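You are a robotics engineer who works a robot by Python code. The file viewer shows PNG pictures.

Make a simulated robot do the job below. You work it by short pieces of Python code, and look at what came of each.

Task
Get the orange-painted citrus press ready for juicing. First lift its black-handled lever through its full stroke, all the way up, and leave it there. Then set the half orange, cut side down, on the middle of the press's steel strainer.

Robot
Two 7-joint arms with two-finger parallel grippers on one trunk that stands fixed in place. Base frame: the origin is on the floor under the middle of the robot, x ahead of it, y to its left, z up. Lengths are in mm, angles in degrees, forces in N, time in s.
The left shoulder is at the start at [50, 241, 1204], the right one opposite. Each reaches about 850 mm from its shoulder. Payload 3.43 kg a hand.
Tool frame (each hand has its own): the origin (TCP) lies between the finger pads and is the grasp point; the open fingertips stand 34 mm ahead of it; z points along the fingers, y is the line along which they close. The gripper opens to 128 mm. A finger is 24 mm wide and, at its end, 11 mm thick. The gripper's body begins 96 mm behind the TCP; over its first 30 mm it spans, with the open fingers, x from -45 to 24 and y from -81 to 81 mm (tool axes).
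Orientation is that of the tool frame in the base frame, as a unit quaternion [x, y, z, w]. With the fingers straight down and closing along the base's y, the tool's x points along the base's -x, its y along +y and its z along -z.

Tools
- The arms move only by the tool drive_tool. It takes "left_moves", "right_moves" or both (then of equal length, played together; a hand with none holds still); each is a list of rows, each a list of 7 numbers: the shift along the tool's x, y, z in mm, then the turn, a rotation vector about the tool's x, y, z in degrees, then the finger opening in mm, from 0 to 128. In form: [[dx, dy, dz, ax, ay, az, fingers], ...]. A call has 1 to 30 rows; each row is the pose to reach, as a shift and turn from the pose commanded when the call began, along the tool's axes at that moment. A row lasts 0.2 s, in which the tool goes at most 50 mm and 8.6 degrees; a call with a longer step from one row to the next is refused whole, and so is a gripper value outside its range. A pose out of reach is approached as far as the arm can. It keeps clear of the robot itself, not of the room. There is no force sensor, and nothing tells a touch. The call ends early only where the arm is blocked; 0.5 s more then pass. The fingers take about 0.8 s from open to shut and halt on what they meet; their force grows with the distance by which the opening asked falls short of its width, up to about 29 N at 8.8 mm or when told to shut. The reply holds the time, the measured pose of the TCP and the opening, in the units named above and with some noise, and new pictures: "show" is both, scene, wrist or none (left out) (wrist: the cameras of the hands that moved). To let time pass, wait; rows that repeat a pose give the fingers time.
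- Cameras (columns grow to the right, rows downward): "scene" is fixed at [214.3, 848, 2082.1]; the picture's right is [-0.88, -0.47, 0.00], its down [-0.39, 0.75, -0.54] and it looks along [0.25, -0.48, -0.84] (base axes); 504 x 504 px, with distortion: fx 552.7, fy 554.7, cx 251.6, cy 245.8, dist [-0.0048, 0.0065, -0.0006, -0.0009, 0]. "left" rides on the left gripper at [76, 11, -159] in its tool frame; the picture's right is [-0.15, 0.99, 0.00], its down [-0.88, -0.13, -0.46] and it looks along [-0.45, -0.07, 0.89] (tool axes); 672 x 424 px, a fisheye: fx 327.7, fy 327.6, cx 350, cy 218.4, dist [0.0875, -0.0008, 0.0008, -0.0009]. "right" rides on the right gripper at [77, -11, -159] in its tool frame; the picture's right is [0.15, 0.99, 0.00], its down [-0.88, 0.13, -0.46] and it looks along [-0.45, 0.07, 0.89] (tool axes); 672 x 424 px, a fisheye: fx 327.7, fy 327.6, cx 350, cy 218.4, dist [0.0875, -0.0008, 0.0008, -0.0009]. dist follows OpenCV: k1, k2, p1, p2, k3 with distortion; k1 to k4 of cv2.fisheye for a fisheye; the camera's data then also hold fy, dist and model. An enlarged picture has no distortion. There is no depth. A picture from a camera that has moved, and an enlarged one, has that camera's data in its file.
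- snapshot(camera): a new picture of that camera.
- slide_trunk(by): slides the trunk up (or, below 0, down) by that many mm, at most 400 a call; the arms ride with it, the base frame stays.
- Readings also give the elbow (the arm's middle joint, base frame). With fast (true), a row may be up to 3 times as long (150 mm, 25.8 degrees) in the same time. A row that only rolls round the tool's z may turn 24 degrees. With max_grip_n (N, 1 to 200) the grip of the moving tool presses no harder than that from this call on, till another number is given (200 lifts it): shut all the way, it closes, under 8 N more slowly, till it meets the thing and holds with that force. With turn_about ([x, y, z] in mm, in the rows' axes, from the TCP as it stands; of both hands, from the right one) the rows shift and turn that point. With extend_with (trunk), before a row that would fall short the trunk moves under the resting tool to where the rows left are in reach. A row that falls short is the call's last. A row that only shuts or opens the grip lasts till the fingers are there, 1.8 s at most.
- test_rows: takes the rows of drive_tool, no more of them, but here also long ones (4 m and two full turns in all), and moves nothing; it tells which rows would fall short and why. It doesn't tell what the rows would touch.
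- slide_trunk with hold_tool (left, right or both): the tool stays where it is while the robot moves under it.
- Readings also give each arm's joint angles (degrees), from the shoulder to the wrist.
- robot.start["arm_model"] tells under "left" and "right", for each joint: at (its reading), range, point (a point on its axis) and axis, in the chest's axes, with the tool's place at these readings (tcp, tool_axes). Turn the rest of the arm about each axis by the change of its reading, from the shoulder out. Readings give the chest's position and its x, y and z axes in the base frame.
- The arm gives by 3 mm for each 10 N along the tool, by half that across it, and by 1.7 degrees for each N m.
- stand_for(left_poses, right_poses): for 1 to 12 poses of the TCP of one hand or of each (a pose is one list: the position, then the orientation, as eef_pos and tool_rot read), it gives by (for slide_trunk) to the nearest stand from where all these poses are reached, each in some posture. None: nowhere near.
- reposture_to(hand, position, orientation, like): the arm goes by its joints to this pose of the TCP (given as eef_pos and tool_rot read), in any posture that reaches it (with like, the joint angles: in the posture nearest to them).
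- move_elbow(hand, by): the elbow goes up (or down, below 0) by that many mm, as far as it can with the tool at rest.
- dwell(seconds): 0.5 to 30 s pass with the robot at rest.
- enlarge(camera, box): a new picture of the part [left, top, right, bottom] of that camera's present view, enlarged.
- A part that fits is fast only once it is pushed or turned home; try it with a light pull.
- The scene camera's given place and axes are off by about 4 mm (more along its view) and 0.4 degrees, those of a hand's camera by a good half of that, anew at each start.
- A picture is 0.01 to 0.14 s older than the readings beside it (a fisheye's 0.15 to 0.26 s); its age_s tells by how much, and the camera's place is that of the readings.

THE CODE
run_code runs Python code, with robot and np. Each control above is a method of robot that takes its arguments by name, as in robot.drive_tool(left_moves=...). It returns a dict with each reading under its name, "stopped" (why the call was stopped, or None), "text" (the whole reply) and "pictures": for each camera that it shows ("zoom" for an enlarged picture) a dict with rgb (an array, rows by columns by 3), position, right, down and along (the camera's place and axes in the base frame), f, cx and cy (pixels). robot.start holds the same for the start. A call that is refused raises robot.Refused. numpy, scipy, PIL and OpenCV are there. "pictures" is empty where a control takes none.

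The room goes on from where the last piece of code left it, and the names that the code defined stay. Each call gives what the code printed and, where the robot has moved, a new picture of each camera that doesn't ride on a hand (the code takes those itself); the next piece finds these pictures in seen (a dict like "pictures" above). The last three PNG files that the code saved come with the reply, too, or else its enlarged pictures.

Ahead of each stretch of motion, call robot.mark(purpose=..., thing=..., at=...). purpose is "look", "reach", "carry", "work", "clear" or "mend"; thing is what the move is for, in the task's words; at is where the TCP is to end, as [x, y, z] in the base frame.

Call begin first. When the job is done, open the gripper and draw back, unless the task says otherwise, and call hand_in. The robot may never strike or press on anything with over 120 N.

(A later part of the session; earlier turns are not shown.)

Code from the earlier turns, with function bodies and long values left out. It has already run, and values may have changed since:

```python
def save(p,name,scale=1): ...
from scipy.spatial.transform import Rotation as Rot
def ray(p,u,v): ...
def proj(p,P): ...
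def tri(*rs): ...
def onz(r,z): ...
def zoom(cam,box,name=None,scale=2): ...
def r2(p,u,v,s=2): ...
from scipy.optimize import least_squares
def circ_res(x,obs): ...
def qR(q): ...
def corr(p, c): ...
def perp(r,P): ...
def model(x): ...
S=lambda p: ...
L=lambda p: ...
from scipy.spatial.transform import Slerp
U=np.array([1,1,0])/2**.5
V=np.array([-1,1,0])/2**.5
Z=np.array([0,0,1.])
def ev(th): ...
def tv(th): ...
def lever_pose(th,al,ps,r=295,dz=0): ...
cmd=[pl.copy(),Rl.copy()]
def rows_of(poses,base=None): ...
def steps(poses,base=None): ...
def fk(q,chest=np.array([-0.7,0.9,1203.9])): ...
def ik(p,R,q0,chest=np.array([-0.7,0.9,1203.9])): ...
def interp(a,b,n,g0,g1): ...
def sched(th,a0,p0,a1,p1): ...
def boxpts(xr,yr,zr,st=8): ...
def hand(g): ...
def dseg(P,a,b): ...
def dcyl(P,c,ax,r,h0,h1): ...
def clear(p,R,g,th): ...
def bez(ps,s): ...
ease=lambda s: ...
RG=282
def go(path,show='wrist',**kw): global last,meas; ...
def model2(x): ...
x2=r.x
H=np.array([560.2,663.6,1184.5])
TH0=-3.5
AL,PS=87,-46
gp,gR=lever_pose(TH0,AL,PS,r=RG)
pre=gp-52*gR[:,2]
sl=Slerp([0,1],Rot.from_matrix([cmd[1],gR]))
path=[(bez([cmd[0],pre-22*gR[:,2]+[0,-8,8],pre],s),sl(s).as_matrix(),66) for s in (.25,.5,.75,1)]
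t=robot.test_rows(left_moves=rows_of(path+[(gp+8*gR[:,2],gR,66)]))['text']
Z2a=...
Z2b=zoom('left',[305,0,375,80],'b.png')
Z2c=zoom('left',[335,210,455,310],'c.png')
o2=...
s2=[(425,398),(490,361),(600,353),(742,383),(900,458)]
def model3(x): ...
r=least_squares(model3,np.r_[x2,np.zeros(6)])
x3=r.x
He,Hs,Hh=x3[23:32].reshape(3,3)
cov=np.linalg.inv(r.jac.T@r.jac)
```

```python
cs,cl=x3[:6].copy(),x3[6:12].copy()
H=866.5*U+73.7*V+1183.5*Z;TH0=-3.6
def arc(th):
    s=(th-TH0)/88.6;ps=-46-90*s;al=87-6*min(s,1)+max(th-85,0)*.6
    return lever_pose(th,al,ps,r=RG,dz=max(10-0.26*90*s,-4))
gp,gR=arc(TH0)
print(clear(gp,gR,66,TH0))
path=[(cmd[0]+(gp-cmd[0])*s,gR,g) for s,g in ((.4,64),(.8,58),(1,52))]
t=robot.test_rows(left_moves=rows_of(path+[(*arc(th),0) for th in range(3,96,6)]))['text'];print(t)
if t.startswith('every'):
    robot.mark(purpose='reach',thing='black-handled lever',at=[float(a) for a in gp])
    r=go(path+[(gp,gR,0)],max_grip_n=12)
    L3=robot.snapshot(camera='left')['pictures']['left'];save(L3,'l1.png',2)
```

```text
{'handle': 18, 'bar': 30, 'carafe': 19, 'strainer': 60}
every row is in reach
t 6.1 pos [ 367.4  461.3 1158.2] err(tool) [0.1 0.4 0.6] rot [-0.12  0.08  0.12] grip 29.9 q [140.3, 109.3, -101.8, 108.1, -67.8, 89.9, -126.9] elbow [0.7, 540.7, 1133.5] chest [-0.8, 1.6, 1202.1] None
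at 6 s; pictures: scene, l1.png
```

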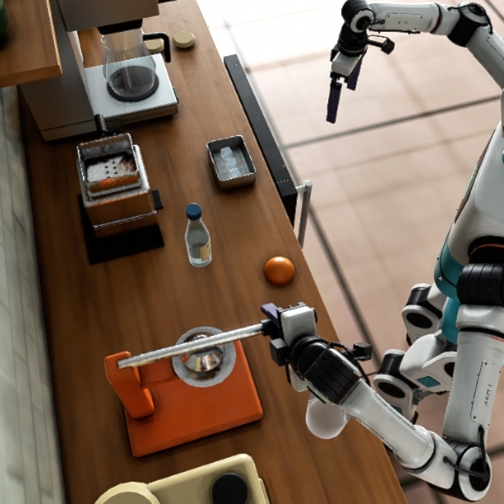

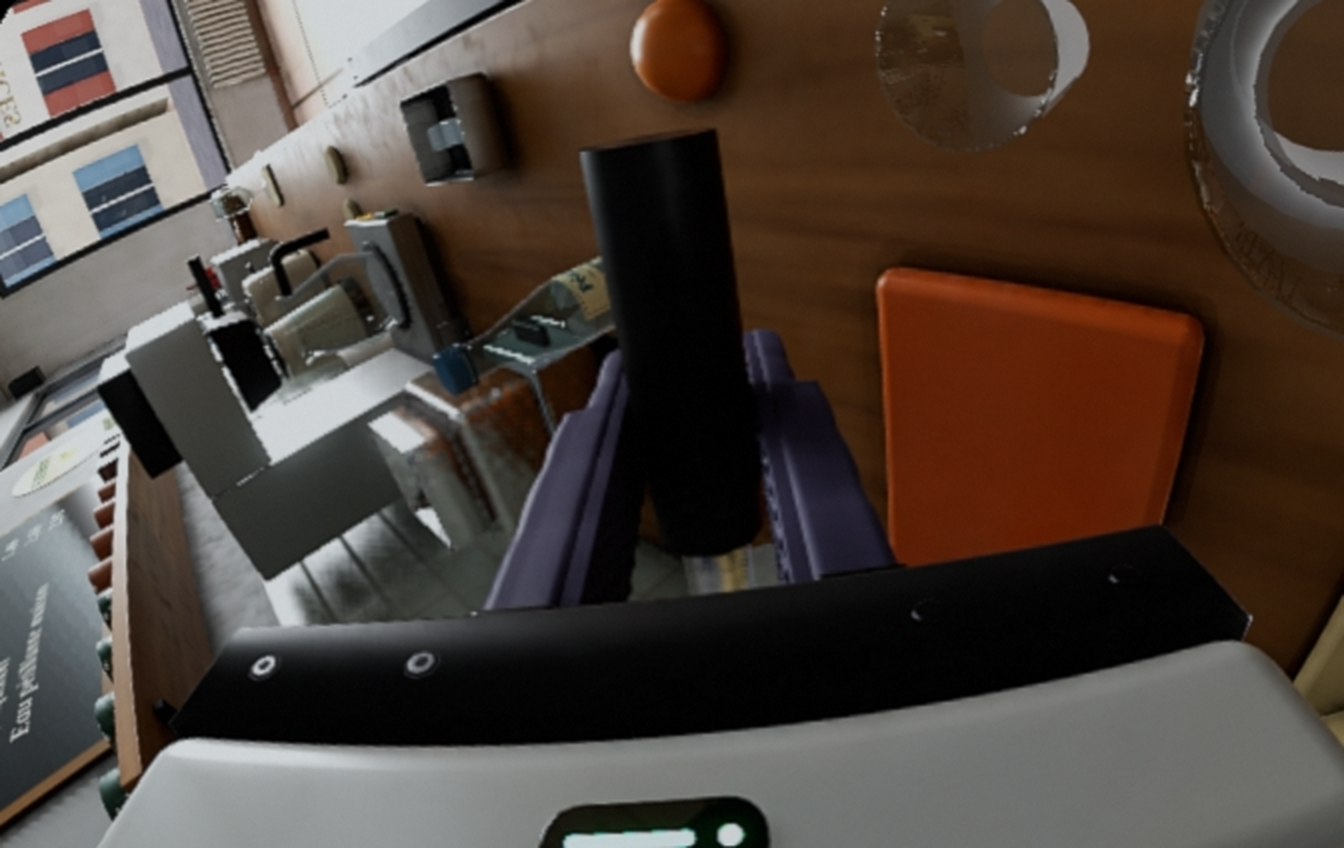

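```python
robot.mark(purpose='work',thing='black-handled lever',at=[float(a) for a in arc(75)[0]])
def ok(r,th):
    p,R=arc(th);return r['stopped'] is None and r['left_grip_width']<32 and np.linalg.norm(meas[0]-p)<3.5
r=go([(*arc(th),0) for th in (-2,1,5,9,13,16)],show='none');TH=16
if ok(r,16):
    r=go([(*arc(th),0) for th in (19,23.5,28.5,33.5,38.5,43,47,50)],show='none');TH=50
L4=robot.snapshot(camera='left')['pictures']['left'];save(L4,'l1.png',2)
ZS=zoom('scene',[60,230,300,470],'a.png')
print(TH,(proj(S(ZS),[H+k*ev(TH) for k in (0,250,350)])*2).round())
```

```text
t 7.7 pos [ 374.3  469.5 1259.6] err(tool) [-1.2 -1.5  1.6] rot [-0.35  0.22  0.11] grip 29.9 q [143.8, 103.4, -99.2, 91.4, -48.7, 89.7, -115.3] elbow [20.3, 549.7, 1155.3] chest [-0.4, 1.8, 1201.8] None
t 9.8 pos [ 433.   539.6 1399. ] err(tool) [-2.2 -1.9  2.9] rot [-0.22 -0.06 -0.27] grip 29.8 q [140.1, 95.8, -93.2, 77.1, -40.6, 67.2, -81.4] elbow [42.4, 551.7, 1191.5] chest [0.5, 1.6, 1200.8] None
50 [[254. 566.]
 [607. 240.]
 [784.  76.]]
at 10 s; pictures: scene, l1.png, a.png
```

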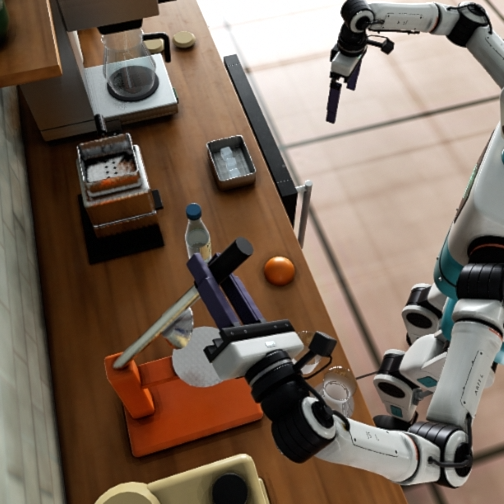

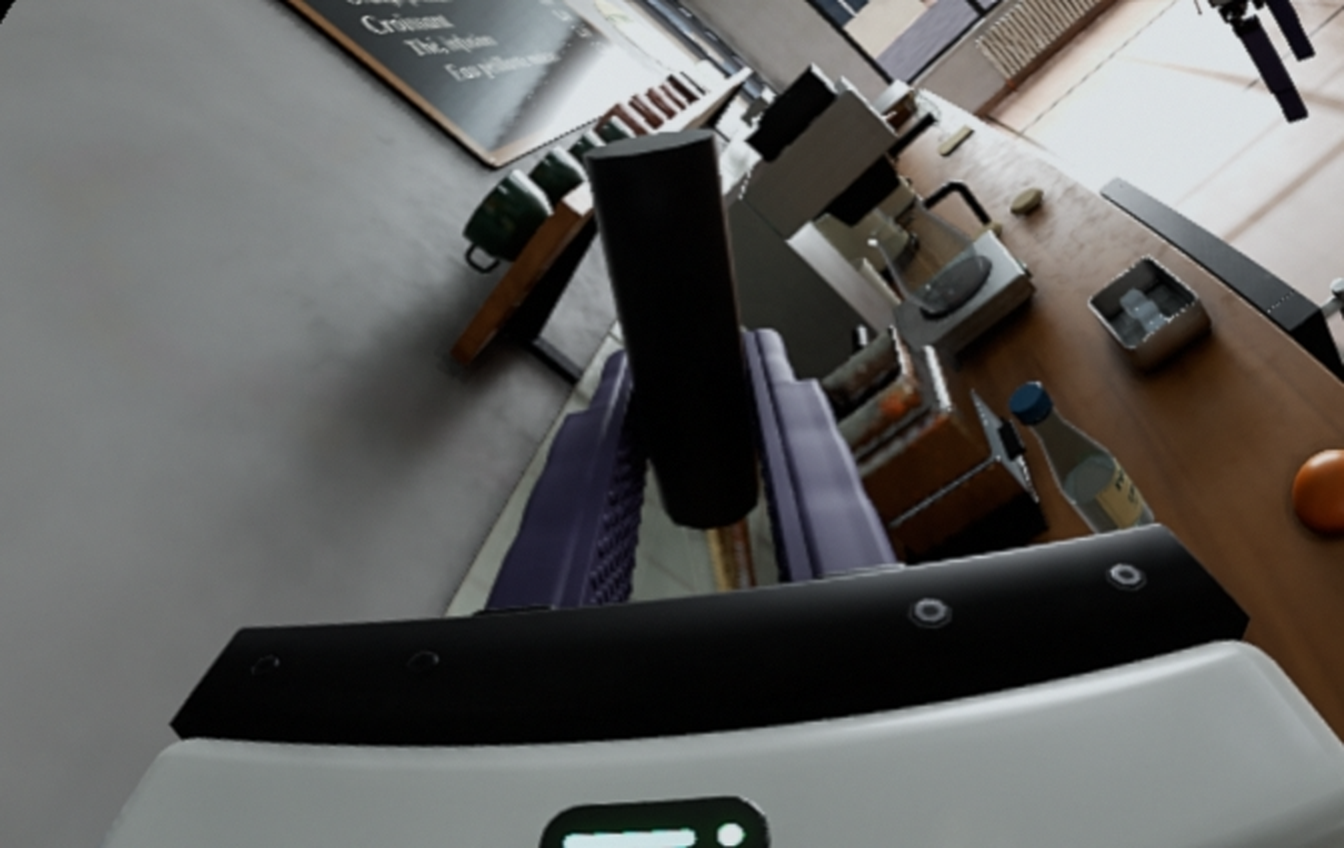

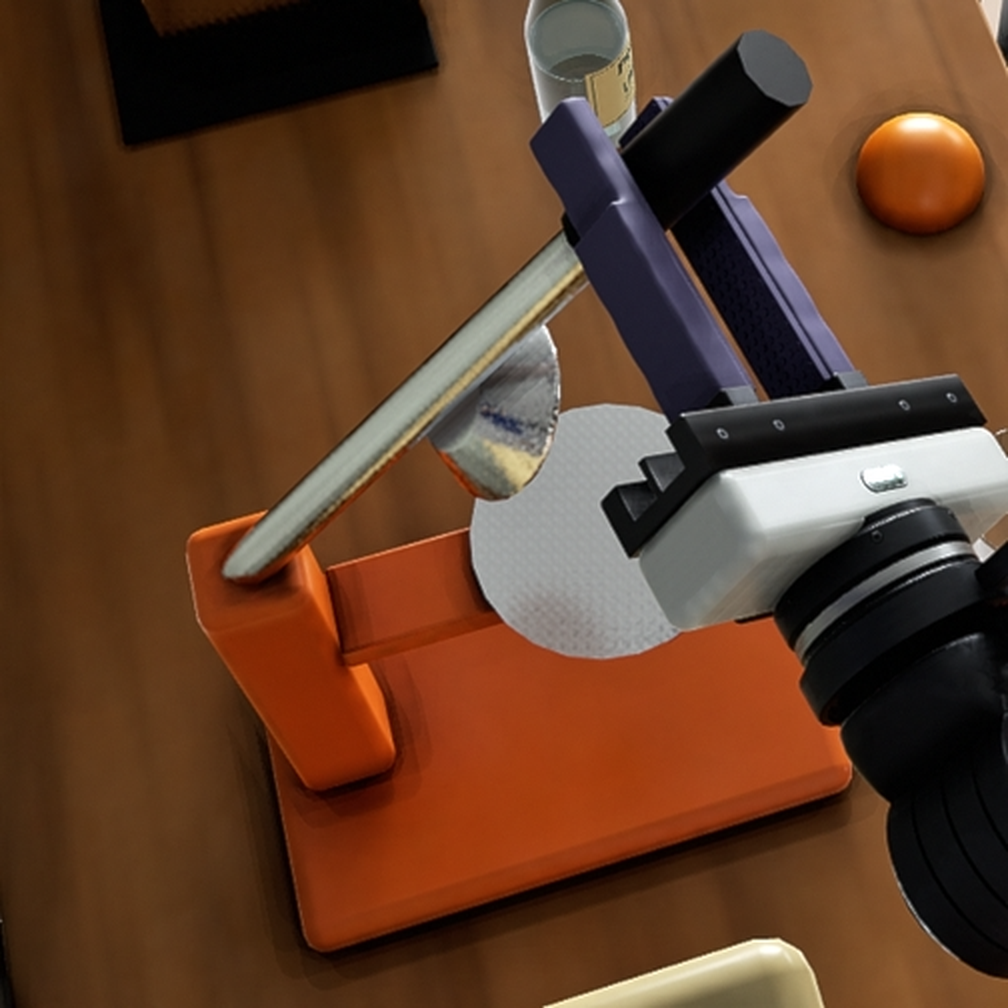

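```python
print(robot.test_rows(left_moves=rows_of([(*arc(th),0) for th in range(53,105,3)]))['text'])
while TH<92:
    r=go([(*arc(TH+d),0) for d in (3,6)],show='none');TH+=6
    p,R=arc(TH);e=R.T@(meas[0]-p);print(TH,'along tangent',round((meas[0]-p)@tv(TH),1))
    if r['stopped'] or r['left_grip_width']>31 or (meas[0]-p)@tv(TH)<-1.0 or np.linalg.norm(e)>7: break
L4=robot.snapshot(camera='left')['pictures']['left'];save(L4,'l1.png',2)
ZS=zoom('scene',[40,200,300,460],'a.png')
print(TH,(proj(S(ZS),[H+k*ev(TH) for k in (0,250,350)])*2).round())
```

```text
every row is in reach
t 10.5 pos [ 447.5  554.8 1416.6] err(tool) [-0.8 -0.2  1.9] rot [-0.53 -0.13 -0.18] grip 29.9 q [139.3, 93.9, -91.8, 75.6, -44.0, 62.8, -72.8] elbow [49.1, 552.2, 1202.6] chest [0.5, 1.4, 1200.8] None
56 along tangent 0.7
t 11.7 pos [ 465.3  572.4 1431.8] err(tool) [-0.7 -0.2  2. ] rot [-0.38 -0.21 -0.06] grip 29.9 q [138.6, 91.5, -90.5, 74.3, -49.7, 58.4, -62.8] elbow [58.0, 553.9, 1210.6] chest [0.1, 1.7, 1200.8] None
62 along tangent 0.9
t 12.5 pos [ 483.5  590.1 1445.1] err(tool) [0.5 0.5 1.7] rot [-0.67 -0.11  0.13] grip 29.9 q [138.2, 88.4, -89.5, 72.1, -57.0, 55.5, -51.8] elbow [67.4, 549.0, 1220.0] chest [0.3, 1.7, 1200.8] None
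68 along tangent 0.4
t 13.4 pos [ 504.2  607.8 1455.1] err(tool) [1.  2.1 2.9] rot [-0.16  0.06 -0.04] grip 29.9 q [138.1, 84.5, -89.3, 68.9, -65.3, 53.5, -40.5] elbow [80.6, 545.9, 1236.9] chest [0.4, -0.1, 1201.4] None
74 along tangent 0.0
t 14.2 pos [ 521.9  628.  1462.4] err(tool) [1.4 2.3 0. ] rot [-0.39 -0.02  0.36] grip 29.9 q [138.6, 79.5, -89.7, 63.5, -73.1, 54.1, -30.8] elbow [101.0, 541.8, 1257.8] chest [0.5, -0.6, 1201.4] None
80 along tangent -1.6
80 [[312. 639.]
 [296. 350.]
 [287. 185.]]
at 14 s; pictures: scene, l1.png, a.png
```

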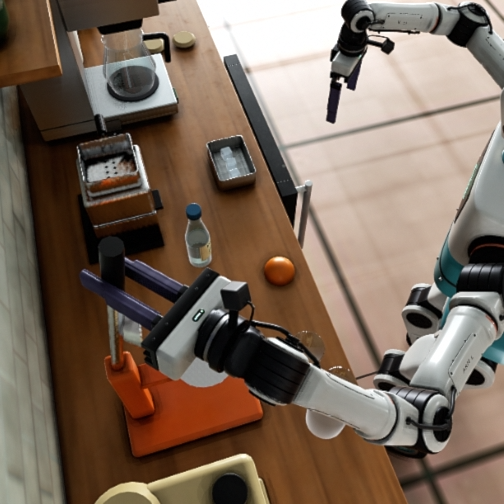

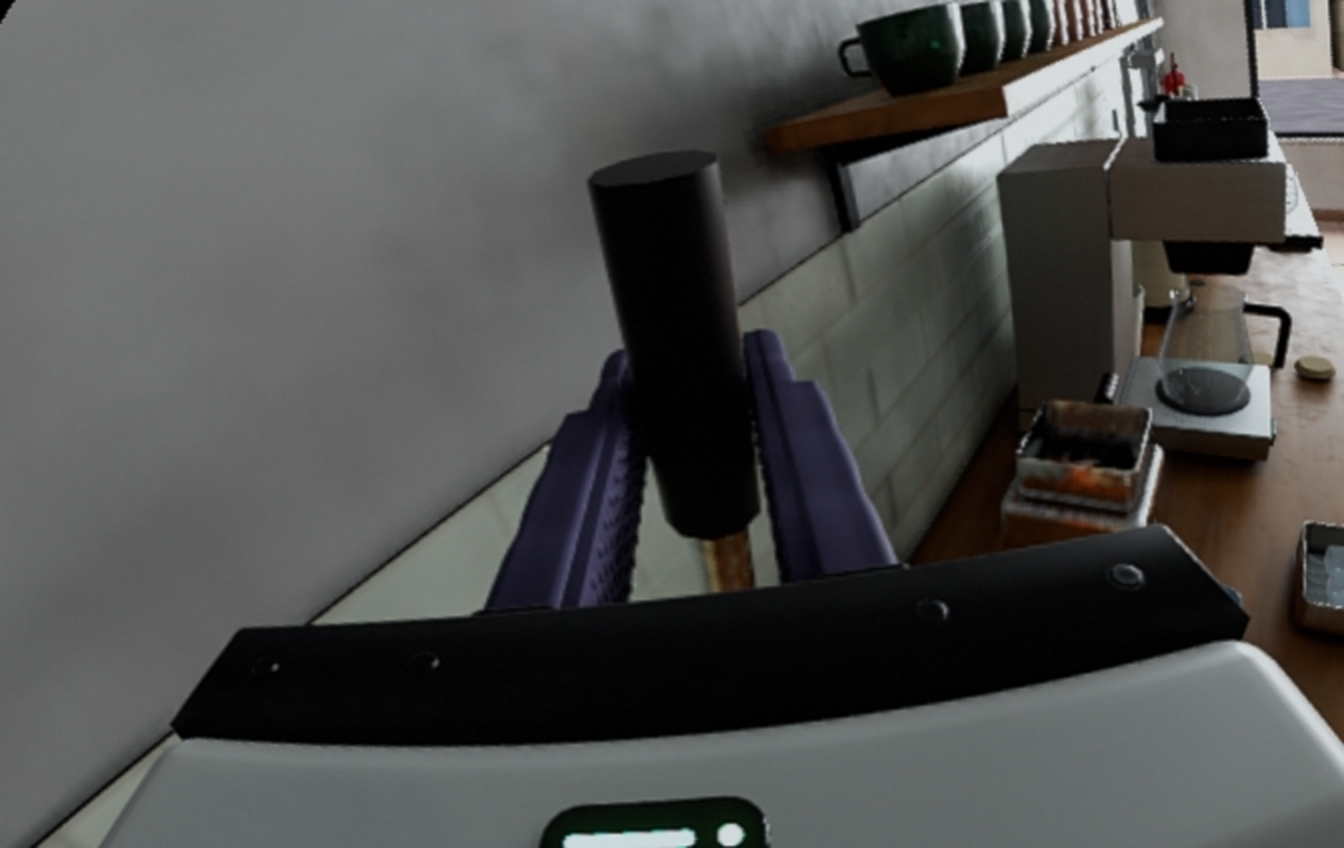

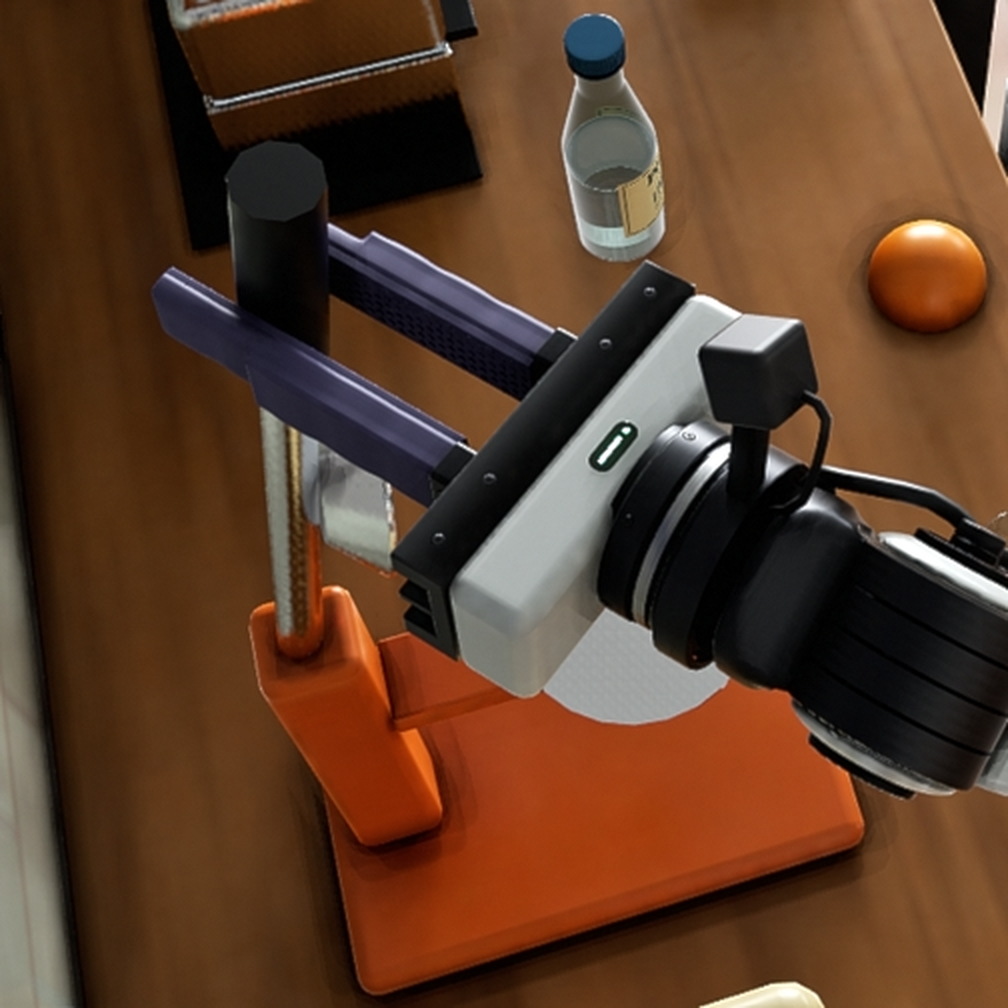

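```python
def lever_angle(p,u,v):
    o,d=r2(S(p),u,v)
    ths=np.arange(40,130,.05);return ths[np.argmin([np.linalg.norm(perp((o,d),H+350*ev(t))) for t in ths])]
print('angle',lever_angle(ZS,277,181))
while TH<99:
    r=go([(*arc(TH+d),0) for d in (2.5,5)],show='none');TH+=5
    p,R=arc(TH);e=R.T@(meas[0]-p);print(TH,'along tangent',round((meas[0]-p)@tv(TH),1))
    if r['stopped'] or r['left_grip_width']>30.7 or (meas[0]-p)@tv(TH)<-4.0 or np.linalg.norm(e)>7: break
L4=robot.snapshot(camera='left')['pictures']['left'];save(L4,'l1.png',2)
ZS=zoom('scene',[0,200,260,460],'a.png')
print(TH,(proj(S(ZS),[H+k*ev(TH) for k in (0,250,350)])*2).round())
```

```text
angle 80.4499999999977
t 15.0 pos [ 536.3  638.7 1467.9] err(tool) [ 3.3  8.4 -3.4] rot [-0.82  0.12  0.92] grip 30.6 q [139.3, 74.8, -90.8, 58.5, -78.9, 55.5, -23.7] elbow [114.2, 535.9, 1275.0] chest [-0.7, -2.3, 1201.0] None
85 along tangent -7.9
85 [[467. 639.]
 [386. 362.]
 [340. 202.]]
at 15 s; pictures: scene, l1.png, a.png
```

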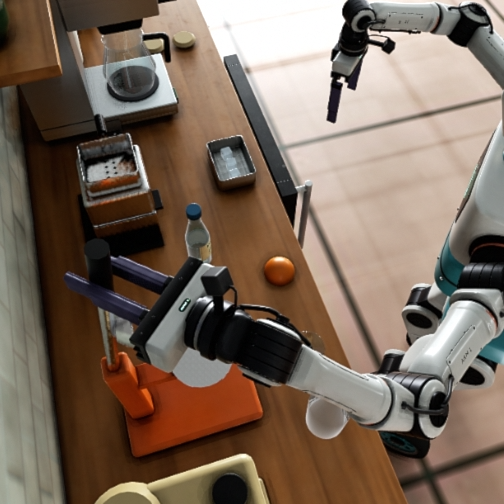

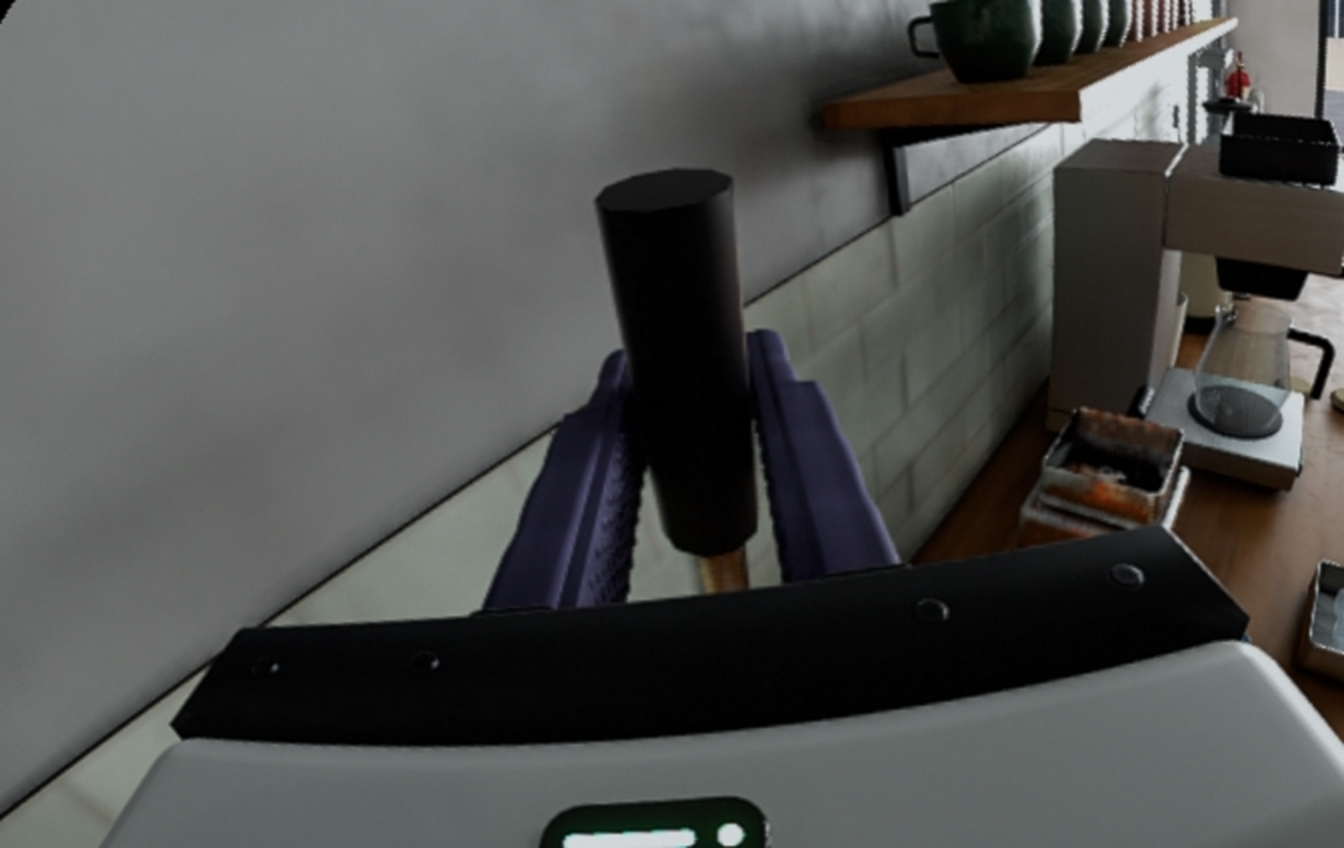

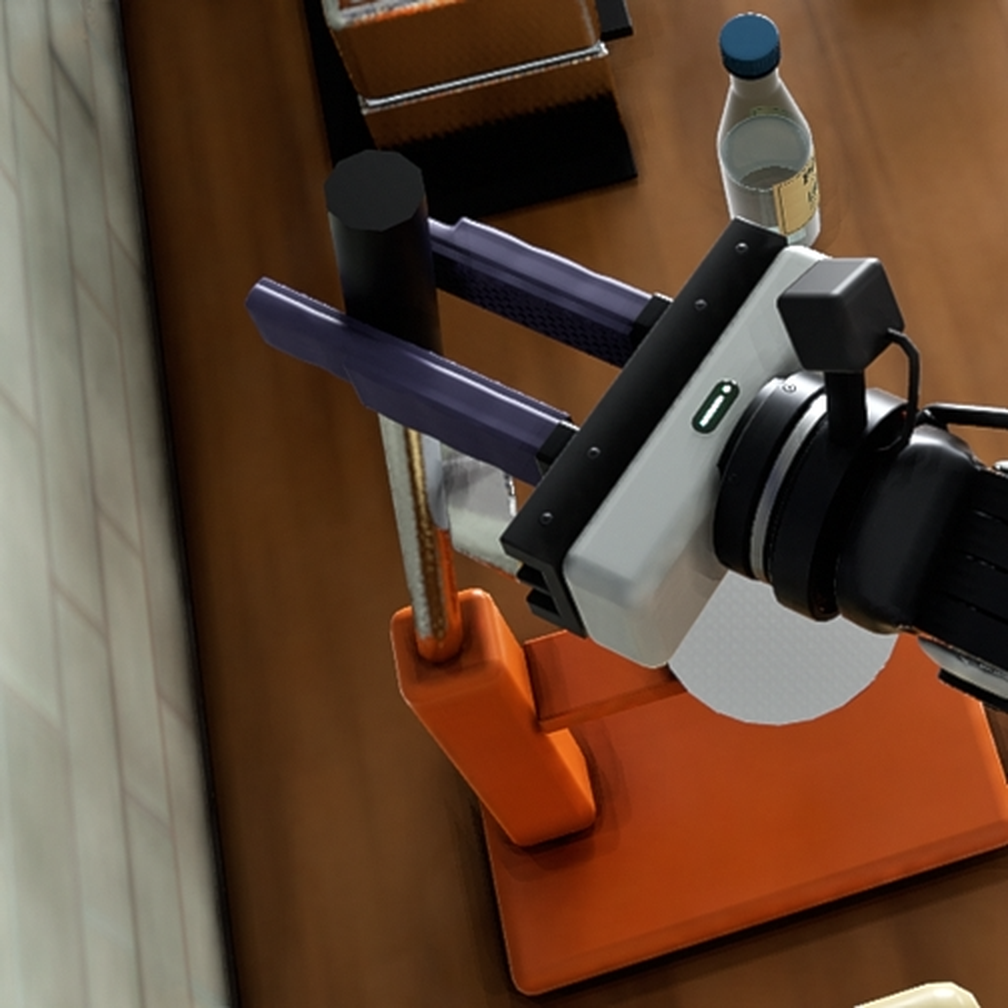

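```python
print('apparent angle',lever_angle(ZS,376,189))
robot.mark(purpose='clear',thing='black-handled lever',at=[float(a) for a in arc(80.7)[0]])
r=go([(*arc(th),g) for th,g in ((84,31),(83,33),(82,36),(81.2,42),(80.8,52),(80.7,64))],show='none')
L4=robot.snapshot(camera='left')['pictures']['left'];save(L4,'l1.png',2)
ZS=zoom('scene',[40,200,300,460],'a.png')
ZH2=zoom('scene',[95,340,179,424],'h.png')
```

```text
apparent angle 83.19999999999754
t 17.4 pos [ 525.7  631.1 1462.7] err(tool) [1.  1.5 1.4] rot [-0.18 -0.19 -0.11] grip 63.6 q [137.9, 78.7, -89.0, 62.4, -74.4, 54.4, -29.3] elbow [105.9, 539.1, 1259.2] chest [-0.9, 0.3, 1201.3] None
at 17 s; pictures: scene, l1.png, a.png, h.png
```

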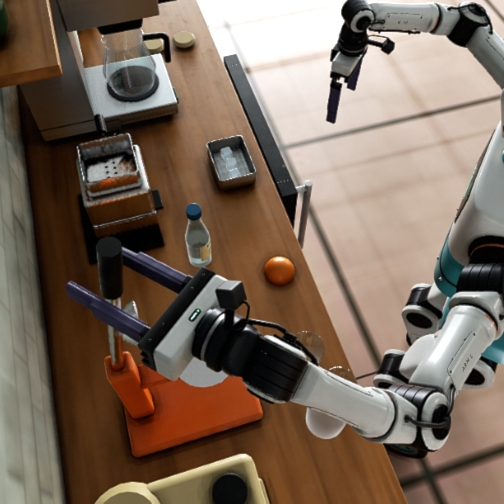

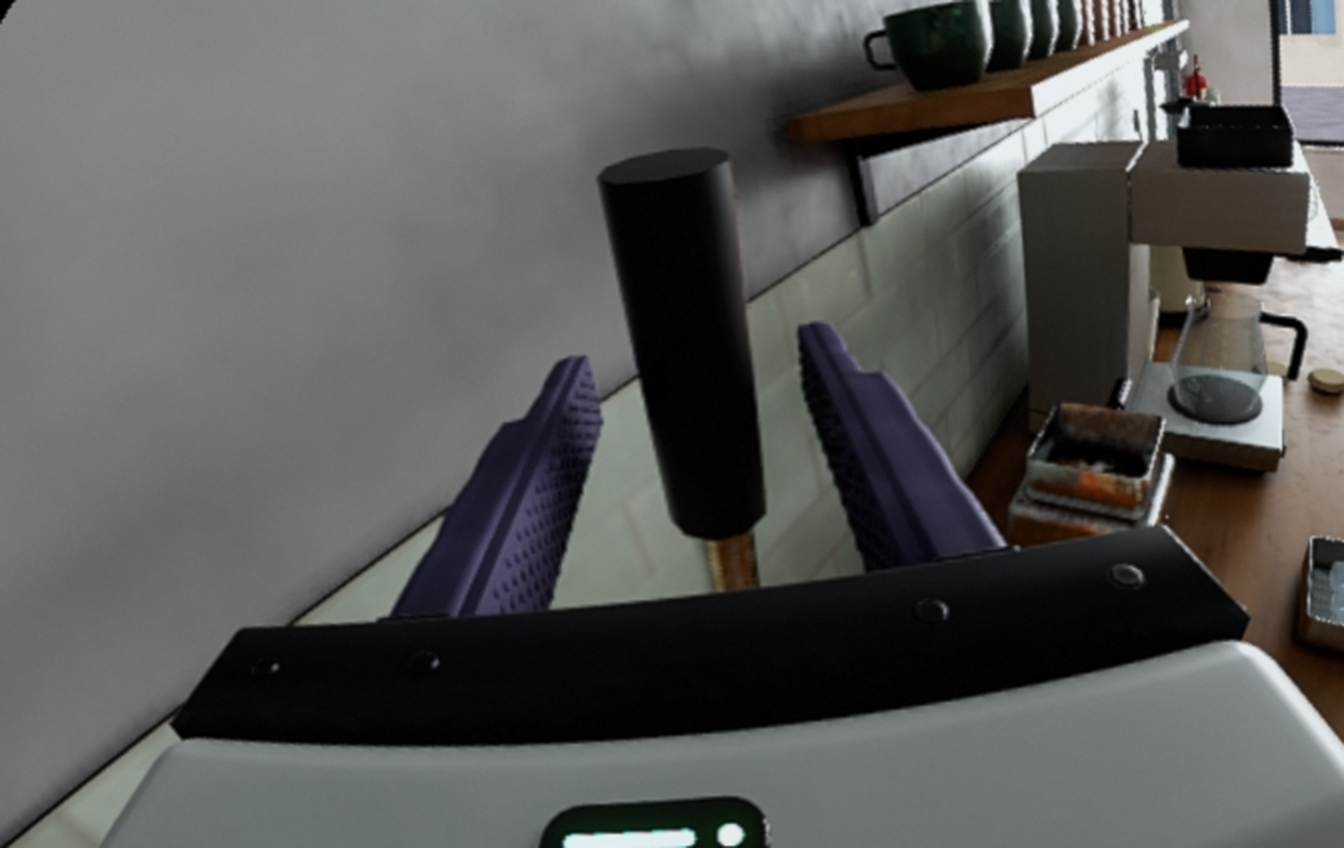

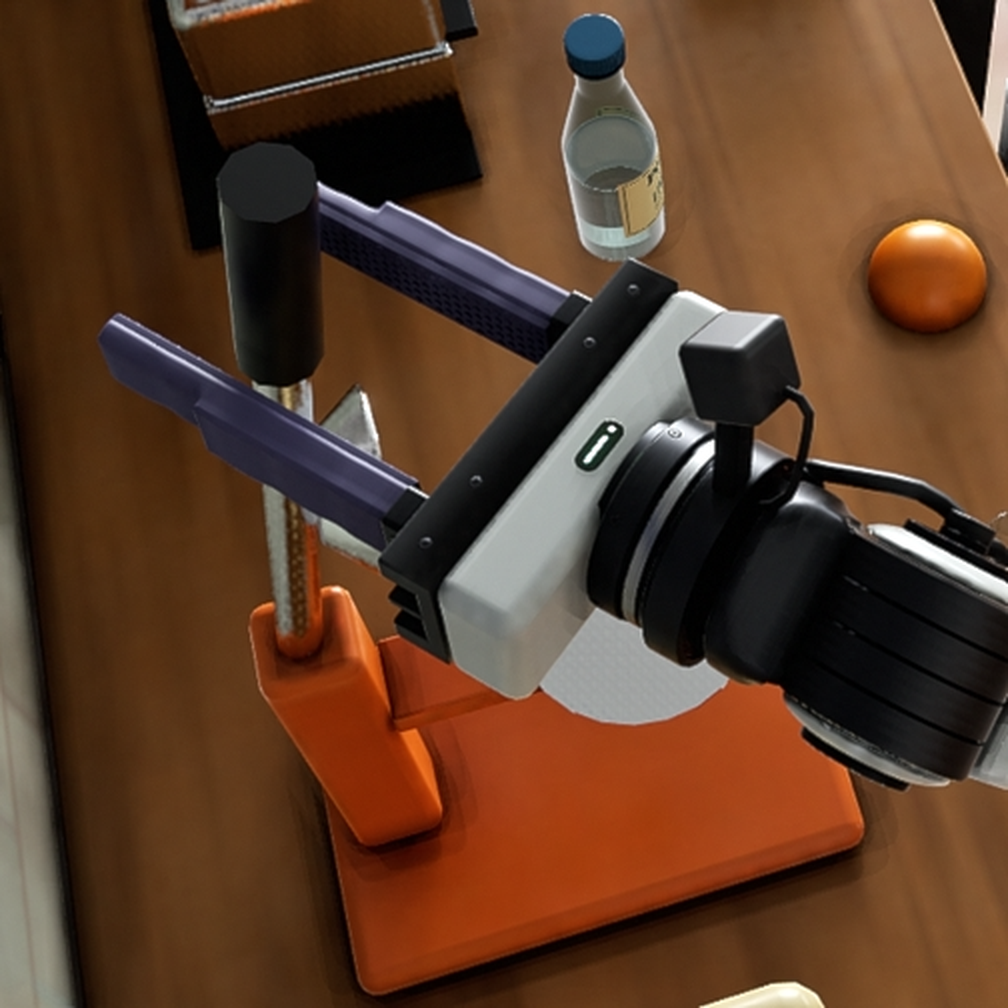

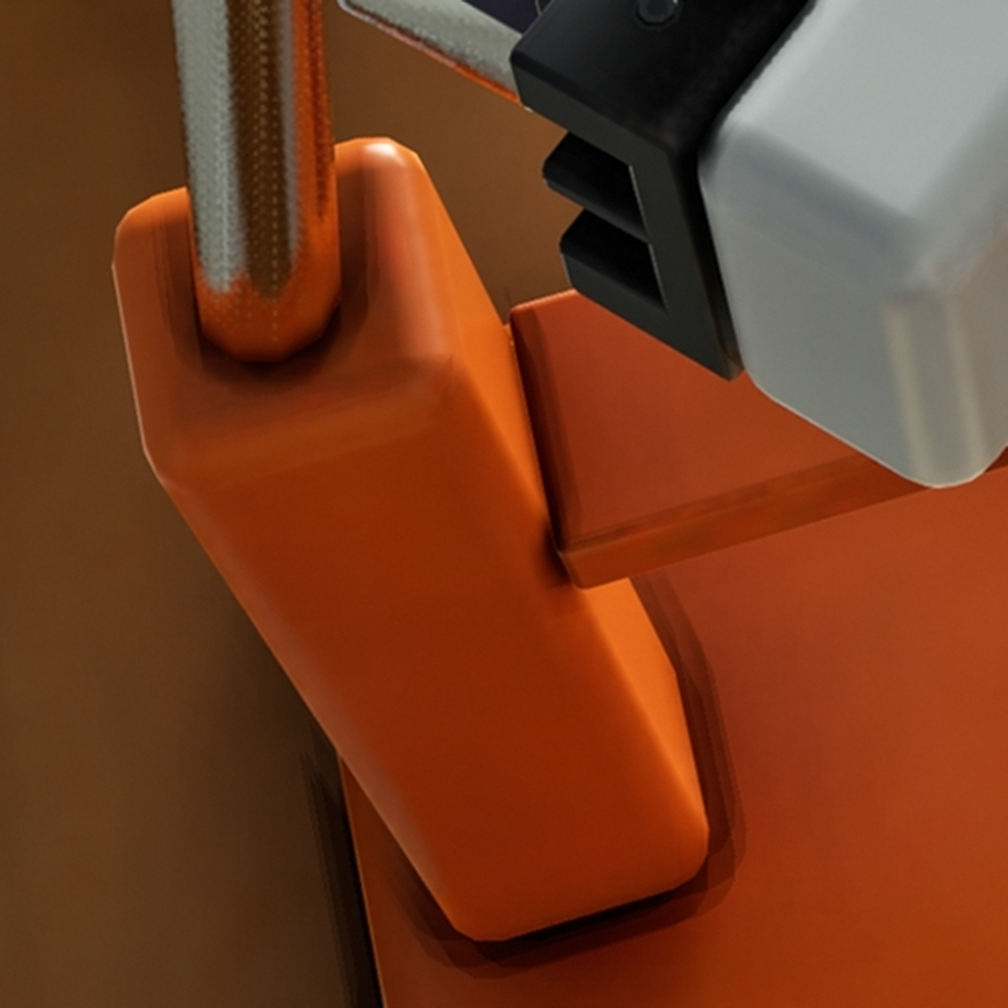

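```python
THU=lever_angle(ZS,267,182);print('lever',THU)
OG=x3[19:22].copy();ST=x3[15:18].copy()
def gR_of(az,tilt):
    a=np.array([np.cos(np.radians(az)),np.sin(np.radians(az)),0]);t=np.radians(tilt)
    z=np.sin(t)*a-np.cos(t)*Z;xx=-np.cos(t)*a-np.sin(t)*Z
    return np.stack([xx,np.cross(z,xx),z],1)
def resample(P,n,e=0.35):
    d=np.r_[0,np.cumsum(np.linalg.norm(np.diff(P,axis=0),axis=1))];s=np.arange(1,n+1)/n
    s=(1-e)*s+e*(1-np.cos(np.pi*s))/2
    return np.stack([np.interp(s*d[-1],d,P[:,k]) for k in range(3)],1),s
def armclear(q):
    pts=fk(q)[2];A=np.linspace(pts[1],pts[3],15);B=np.linspace(pts[3],pts[5],15);P=np.r_[A,B]
    return round(float(dcyl(P,np.array([220.5,504.4,0]),Z,45,900,1150).min()-55))
TILT=14
for AZ in (45,60):
    Rg=gR_of(AZ,TILT)
    tipoff=Rg@np.array([4,0,34.])   # point of the tip edge that comes over the orange's centre
    og_p=OG-tipoff+[0,0,2.5+8*np.sin(np.radians(TILT))]
    og_pre=og_p-75*Rg[:,2]
    z0=cmd[1][:,2]
    ctrl=[cmd[0],cmd[0]-190*z0,np.array([400,400,1330.]),og_pre-190*Rg[:,2],og_pre]
    P=np.array([bez(ctrl,s) for s in np.linspace(0,1,200)])
    n=21;Ps,s=resample(P,n,0.4)
    sl=Slerp([0,1],Rot.from_matrix([cmd[1],Rg]))
    rs=np.clip((np.arange(1,n+1)-2)/(n-2),0,1);rs=.85*rs+.15*(1-np.cos(np.pi*rs))/2
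    path=[(Ps[i],sl(rs[i]).as_matrix(),64+(102-64)*np.clip((i-3)/8,0,1)) for i in range(n)]
    print(AZ,np.max(steps(path),0))
    q=np.array(last['left_joint angles'])
    for p,R,g in path:
        q,e=ik(p,R,q);print(p.round(),clear(p,R,g,THU),q.round(),armclear(q))
    Rp=gR_of(45,TILT);st_p=ST-Rp@np.array([4,0,34.])+[0,0,4.5]
    print('place',clear(st_p,Rp,95,THU))
    print(robot.test_rows(left_moves=rows_of(path+[(og_p,Rg,100),(og_p+[0,0,120],Rg,70),(og_p+[-10,150,250],Rg,70),(st_p+[-10,-10,35],Rp,70),(st_p,Rp,70)]))['text'])
```

```text
lever 80.94999999999767
45 [41.2  8.3]
[ 503.  633. 1462.] {'handle': 15, 'bar': 28} [137.  82. -85.  67. -77.  56. -27.] 76
[ 478.  628. 1460.] {'handle': 13, 'bar': 29} [136.  86. -81.  72. -79.  59. -25.] 77
[ 454.  617. 1454.] {'handle': 23, 'bar': 38} [136.  87. -77.  73. -77.  66. -31.] 78
[ 432.  599. 1444.] {'handle': 39, 'bar': 52} [135.  89. -74.  76. -76.  72. -35.] 81
[ 416.  573. 1429.] {'handle': 60, 'bar': 68} [133.  91. -71.  80. -74.  77. -38.] 83
[ 406.  544. 1412.] {} [132.  92. -70.  85. -72.  80. -41.] 86
[ 400.  512. 1393.] {} [130.  93. -69.  90. -70.  83. -43.] 88
[ 397.  479. 1373.] {} [128.  94. -68.  95. -68.  84. -45.] 88
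[ 396.  446. 1351.] {} [126.  93. -68. 100. -68.  86. -47.] 87
[ 397.  412. 1328.] {} [124.  92. -68. 105. -67.  87. -48.] 83
[ 399.  379. 1303.] {} [122.  89. -69. 109. -68.  88. -49.] 78
[ 403.  347. 1278.] {} [121.  86. -71. 113. -69.  88. -50.] 70
[ 407.  317. 1251.] {} [119.  82. -73. 116. -70.  89. -51.] 63
[ 412.  289. 1224.] {} [118.  77. -76. 119. -73.  89. -51.] 57
[ 416.  266. 1195.] {} [117.  72. -80. 120. -75.  89. -52.] 55
[ 422.  246. 1166.] {} [117.  67. -84. 120. -77.  89. -54.] 57
[ 427.  232. 1136.] {} [116.  61. -88. 120. -80.  89. -56.] 61
[ 431.  223. 1107.] {} [115.  57. -93. 119. -82.  89. -58.] 64
[ 436.  219. 1080.] {} [114.  52. -98. 118. -85.  89. -61.] 68
[ 440.  219. 1056.] {} [ 113.   49. -102.  116.  -87.   89.  -64.] 73
[ 444.  222. 1035.] {} [ 112.   45. -105.  114.  -88.   90.  -68.] 77
place {'cup': 62, 'strainer': -2}
every row is in reach
60 [41.4  7.8]
[ 503.  632. 1462.] {'handle': 15, 'bar': 28} [137.  82. -85.  67. -77.  56. -27.] 76
[ 478.  628. 1460.] {'handle': 13, 'bar': 29} [136.  86. -81.  72. -79.  59. -25.] 77
[ 453.  617. 1454.] {'handle': 23, 'bar': 39} [136.  87. -77.  73. -78.  67. -29.] 78
[ 432.  598. 1444.] {'handle': 40, 'bar': 53} [135.  89. -73.  77. -77.  73. -32.] 80
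[ 416.  572. 1429.] {'handle': 60, 'bar': 69} [134.  90. -71.  81. -76.  78. -35.] 83
[ 407.  543. 1412.] {} [132.  92. -69.  86. -74.  82. -36.] 85
[ 401.  511. 1393.] {} [130.  92. -68.  91. -73.  84. -37.] 86
[ 399.  477. 1372.] {} [128.  92. -68.  96. -72.  86. -38.] 85
[ 399.  443. 1350.] {} [126.  91. -68. 101. -71.  88. -39.] 83
[ 401.  409. 1328.] {} [124.  89. -68. 106. -71.  89. -39.] 79
[ 404.  375. 1304.] {} [123.  86. -69. 110. -71.  90. -39.] 73
[ 408.  343. 1278.] {} [122.  83. -71. 113. -72.  91. -39.] 66
[ 413.  313. 1252.] {} [121.  78. -74. 116. -73.  91. -38.] 61
[ 418.  285. 1225.] {} [120.  73. -78. 117. -75.  92. -38.] 60
[ 424.  261. 1196.] {} [120.  68. -82. 118. -76.  92. -39.] 63
[ 429.  241. 1167.] {} [119.  62. -87. 118. -78.  91. -40.] 67
[ 434.  227. 1137.] {} [118.  57. -92. 117. -80.  91. -42.] 73
[ 439.  218. 1108.] {} [118.  52. -97. 116. -81.  90. -44.] 78
[ 443.  214. 1081.] {} [ 116.   48. -101.  114.  -83.   90.  -47.] 82
[ 446.  215. 1056.] {} [ 115.   44. -105.  112.  -84.   90.  -51.] 87
[ 449.  218. 1035.] {} [ 114.   41. -108.  110.  -85.   90.  -54.] 91
place {'cup': 62, 'strainer': -2}
every row is in reach
at 17 s; pictures: scene
```

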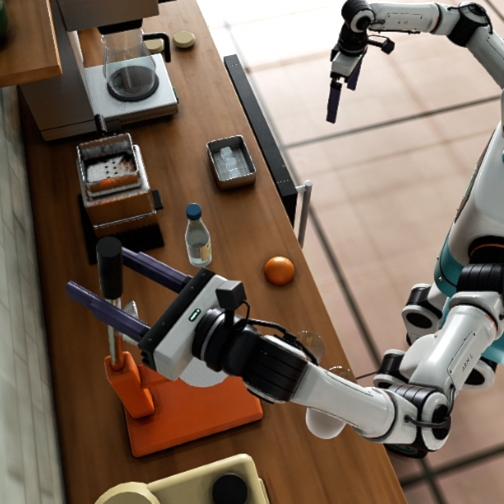

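```python
CH=np.array([-0.5,1.,1201.])
def jac(q):
    p,R,_=fk(q,CH);J=np.zeros((6,7))
    for i in range(7):
        d=np.zeros(7);d[i]=0.01;p2,R2,_=fk(q+d,CH)
        J[:3,i]=(p2-p)/0.01;J[3:,i]=np.degrees(Rot.from_matrix(R2@R.T).as_rotvec())/0.01
    return p,R,J
def track(q,poses,sub=4):
    out=[];q=np.array(q,float)
    for p1,R1,*_ in poses:
        for k in range(sub+2):
            p,R,J=jac(q);e=np.r_[p1-p,np.degrees(Rot.from_matrix(R1@R.T).as_rotvec())]
            q=q+np.linalg.pinv(J)@e/max(sub-k,1)
        out.append(q.copy())
    return out
qs=track([140.3,109.3,-101.8,108.1,-67.8,89.9,-126.9],[arc(t) for t in (1,6,11,16,22,28,34,40,45,50,56,62,68,74,80.7)])
for i in (3,9,11,14): print(qs[i].round(1))
qs=track([152.7,89.9,-99,97,-61.9,115.1,-127.7],[(gp-60*gR[:,2],gR),(gp,gR)],12);print(np.round(qs,1))
def plan(AZ,TILT):
    Rg=gR_of(AZ,TILT)
    og_p=OG-Rg@np.array([4,0,34.])+[0,0,2.5+8*np.sin(np.radians(TILT))]
    og_pre=og_p-70*Rg[:,2]
    ctrl=[cmd[0],cmd[0]-190*cmd[1][:,2],np.array([410,390,1330.]),og_pre-190*Rg[:,2],og_pre]
    P=np.array([bez(ctrl,s) for s in np.linspace(0,1,200)])
    n=21;Ps,s=resample(P,n,0.4)
    sl=Slerp([0,1],Rot.from_matrix([cmd[1],Rg]))
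    rs=np.clip((np.arange(1,n+1)-2)/(n-2),0,1);rs=.85*rs+.15*(1-np.cos(np.pi*rs))/2
    return [(Ps[i],sl(rs[i]).as_matrix(),64+(102-64)*np.clip((i-3)/8,0,1)) for i in range(n)],og_p,Rg
for AZ,TL in ((45,10),(70,14)):
    path,og_p,Rg=plan(AZ,TL)
    for q in track(last['left_joint angles'],path+[(og_p,Rg)])[1::2]: print(q.round(),fk(q,CH)[2][3].round(),armclear(q))
    print()
```

```text
[ 144.6  104.   -99.8   92.   -48.9   89.5 -115. ]
[146.   96.4 -97.9  77.8 -41.8  67.4 -80.7]
[145.3  91.9 -96.9  75.  -50.3  57.9 -62.3]
[145.6  78.9 -99.2  63.1 -71.9  52.4 -29.5]
[[ 152.3  108.6 -100.   102.6  -67.7  103.8 -125.2]
 [ 149.8  110.3 -108.1  108.2  -70.1   93.  -125.4]]
[142.  85. -87.  72. -79.  59. -25.] [  76.  549. 1237.] 78
[145.  89. -84.  76. -75.  72. -35.] [  64.  552. 1225.] 81
[146.  91. -84.  84. -72.  81. -41.] [  54.  553. 1212.] 83
[145.  92. -85.  94. -68.  85. -45.] [  52.  553. 1208.] 83
[142.  90. -88. 103. -66.  86. -49.] [  60.  552. 1215.] 80
[138.  85. -91. 110. -66.  86. -53.] [  80.  549. 1235.] 75
[134.  77. -95. 115. -68.  84. -56.] [ 115.  540. 1262.] 72
[ 129.   67. -100.  116.  -72.   83.  -59.] [ 161.  520. 1285.] 75
[ 123.   57. -104.  115.  -77.   83.  -64.] [ 207.  492. 1297.] 80
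[ 118.   49. -109.  113.  -81.   84.  -70.] [ 244.  464. 1298.] 83
[ 109.   46. -115.  110.  -91.   78.  -72.] [ 270.  451. 1268.] 63

[142.  85. -87.  72. -79.  59. -25.] [  76.  550. 1236.] 78
[146.  88. -84.  77. -78.  73. -31.] [  64.  551. 1227.] 82
[147.  90. -83.  87. -76.  83. -32.] [  57.  552. 1217.] 82
[146.  90. -85.  97. -74.  88. -33.] [  58.  552. 1217.] 82
[143.  87. -87. 106. -73.  90. -33.] [  70.  551. 1230.] 79
[139.  80. -91. 113. -72.  90. -32.] [  97.  544. 1256.] 77
[134.  70. -95. 116. -73.  89. -32.] [ 139.  527. 1287.] 81
[129.  59. -99. 116. -76.  88. -33.] [ 190.  497. 1309.] 90
[ 123.   49. -104.  113.  -79.   88.  -37.] [ 236.  463. 1314.] 95
[ 117.   42. -108.  109.  -81.   89.  -43.] [ 270.  434. 1307.] 98
[ 108.   40. -115.  107.  -90.   83.  -45.] [ 289.  427. 1272.] 76
at 17 s; pictures: none, as the robot has not moved
```

```python
AZ,TILT=72,13
Rg=gR_of(AZ,TILT)
og_p=OG-Rg@np.array([4,0,34.])+[0,0,2.5+8*np.sin(np.radians(TILT))]
og_pre=og_p-135*Rg[:,2]
ctrl=[cmd[0],cmd[0]-190*cmd[1][:,2],np.array([420,380,1360.]),og_pre-160*Rg[:,2],og_pre]
P=np.array([bez(ctrl,s) for s in np.linspace(0,1,200)])
n=19;Ps,s=resample(P,n,0.4)
sl=Slerp([0,1],Rot.from_matrix([cmd[1],Rg]))
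rs=np.clip((np.arange(1,n+1)-2)/(n-2),0,1);rs=.9*rs+.1*(1-np.cos(np.pi*rs))/2
path=[(Ps[i],sl(rs[i]).as_matrix(),64+(104-64)*np.clip((i-3)/8,0,1)) for i in range(n)]
print(np.max(steps(path),0),[clear(*a,THU) for a in path[:5]],[armclear(q) for q in track(last['left_joint angles'],path)])
t=robot.test_rows(left_moves=rows_of(path+[(og_p,Rg,104)]))['text'];print(t)
if t.startswith('every') and np.max(steps(path),0)[1]<8.55:
    robot.mark(purpose='reach',thing='half orange',at=[float(a) for a in og_p])
    r=go(path,show='none')
    print('elbow clearance',armclear(np.array(r['left_joint angles'])))
    L5=robot.snapshot(camera='left')['pictures']['left'];save(L5,'l1.png',2)
    c=proj(L(L5),OG)[0];print(c)
    Z5=zoom('left',[int(c[0]-65),int(c[1]-65),int(c[0]+65),int(c[1]+65)],'a.png')
    ZS=zoom('scene',[40,200,300,460],'b.png')
```

```text
[43.5  8.1] [{'handle': 14, 'bar': 28}, {'handle': 13, 'bar': 30}, {'handle': 25, 'bar': 41}, {'handle': 43, 'bar': 56}, {'handle': 67}] [78, 79, 81, 82, 82, 82, 82, 82, 82, 83, 85, 90, 96, 101, 107, 111, 114, 116, 118]
every row is in reach
t 21.7 pos [ 448.9  207.3 1094.7] err(tool) [-2.1  1.  -0.9] rot [0.05 0.1  0.33] grip 104.2 q [121.5, 36.9, -107.5, 103.0, -74.6, 95.9, -46.9] elbow [274.0, 411.5, 1331.8] chest [-1.0, 0.4, 1201.8] None
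elbow clearance 120
[347.03 131.8 ]
at 22 s; pictures: scene, l1.png, a.png, b.png
```

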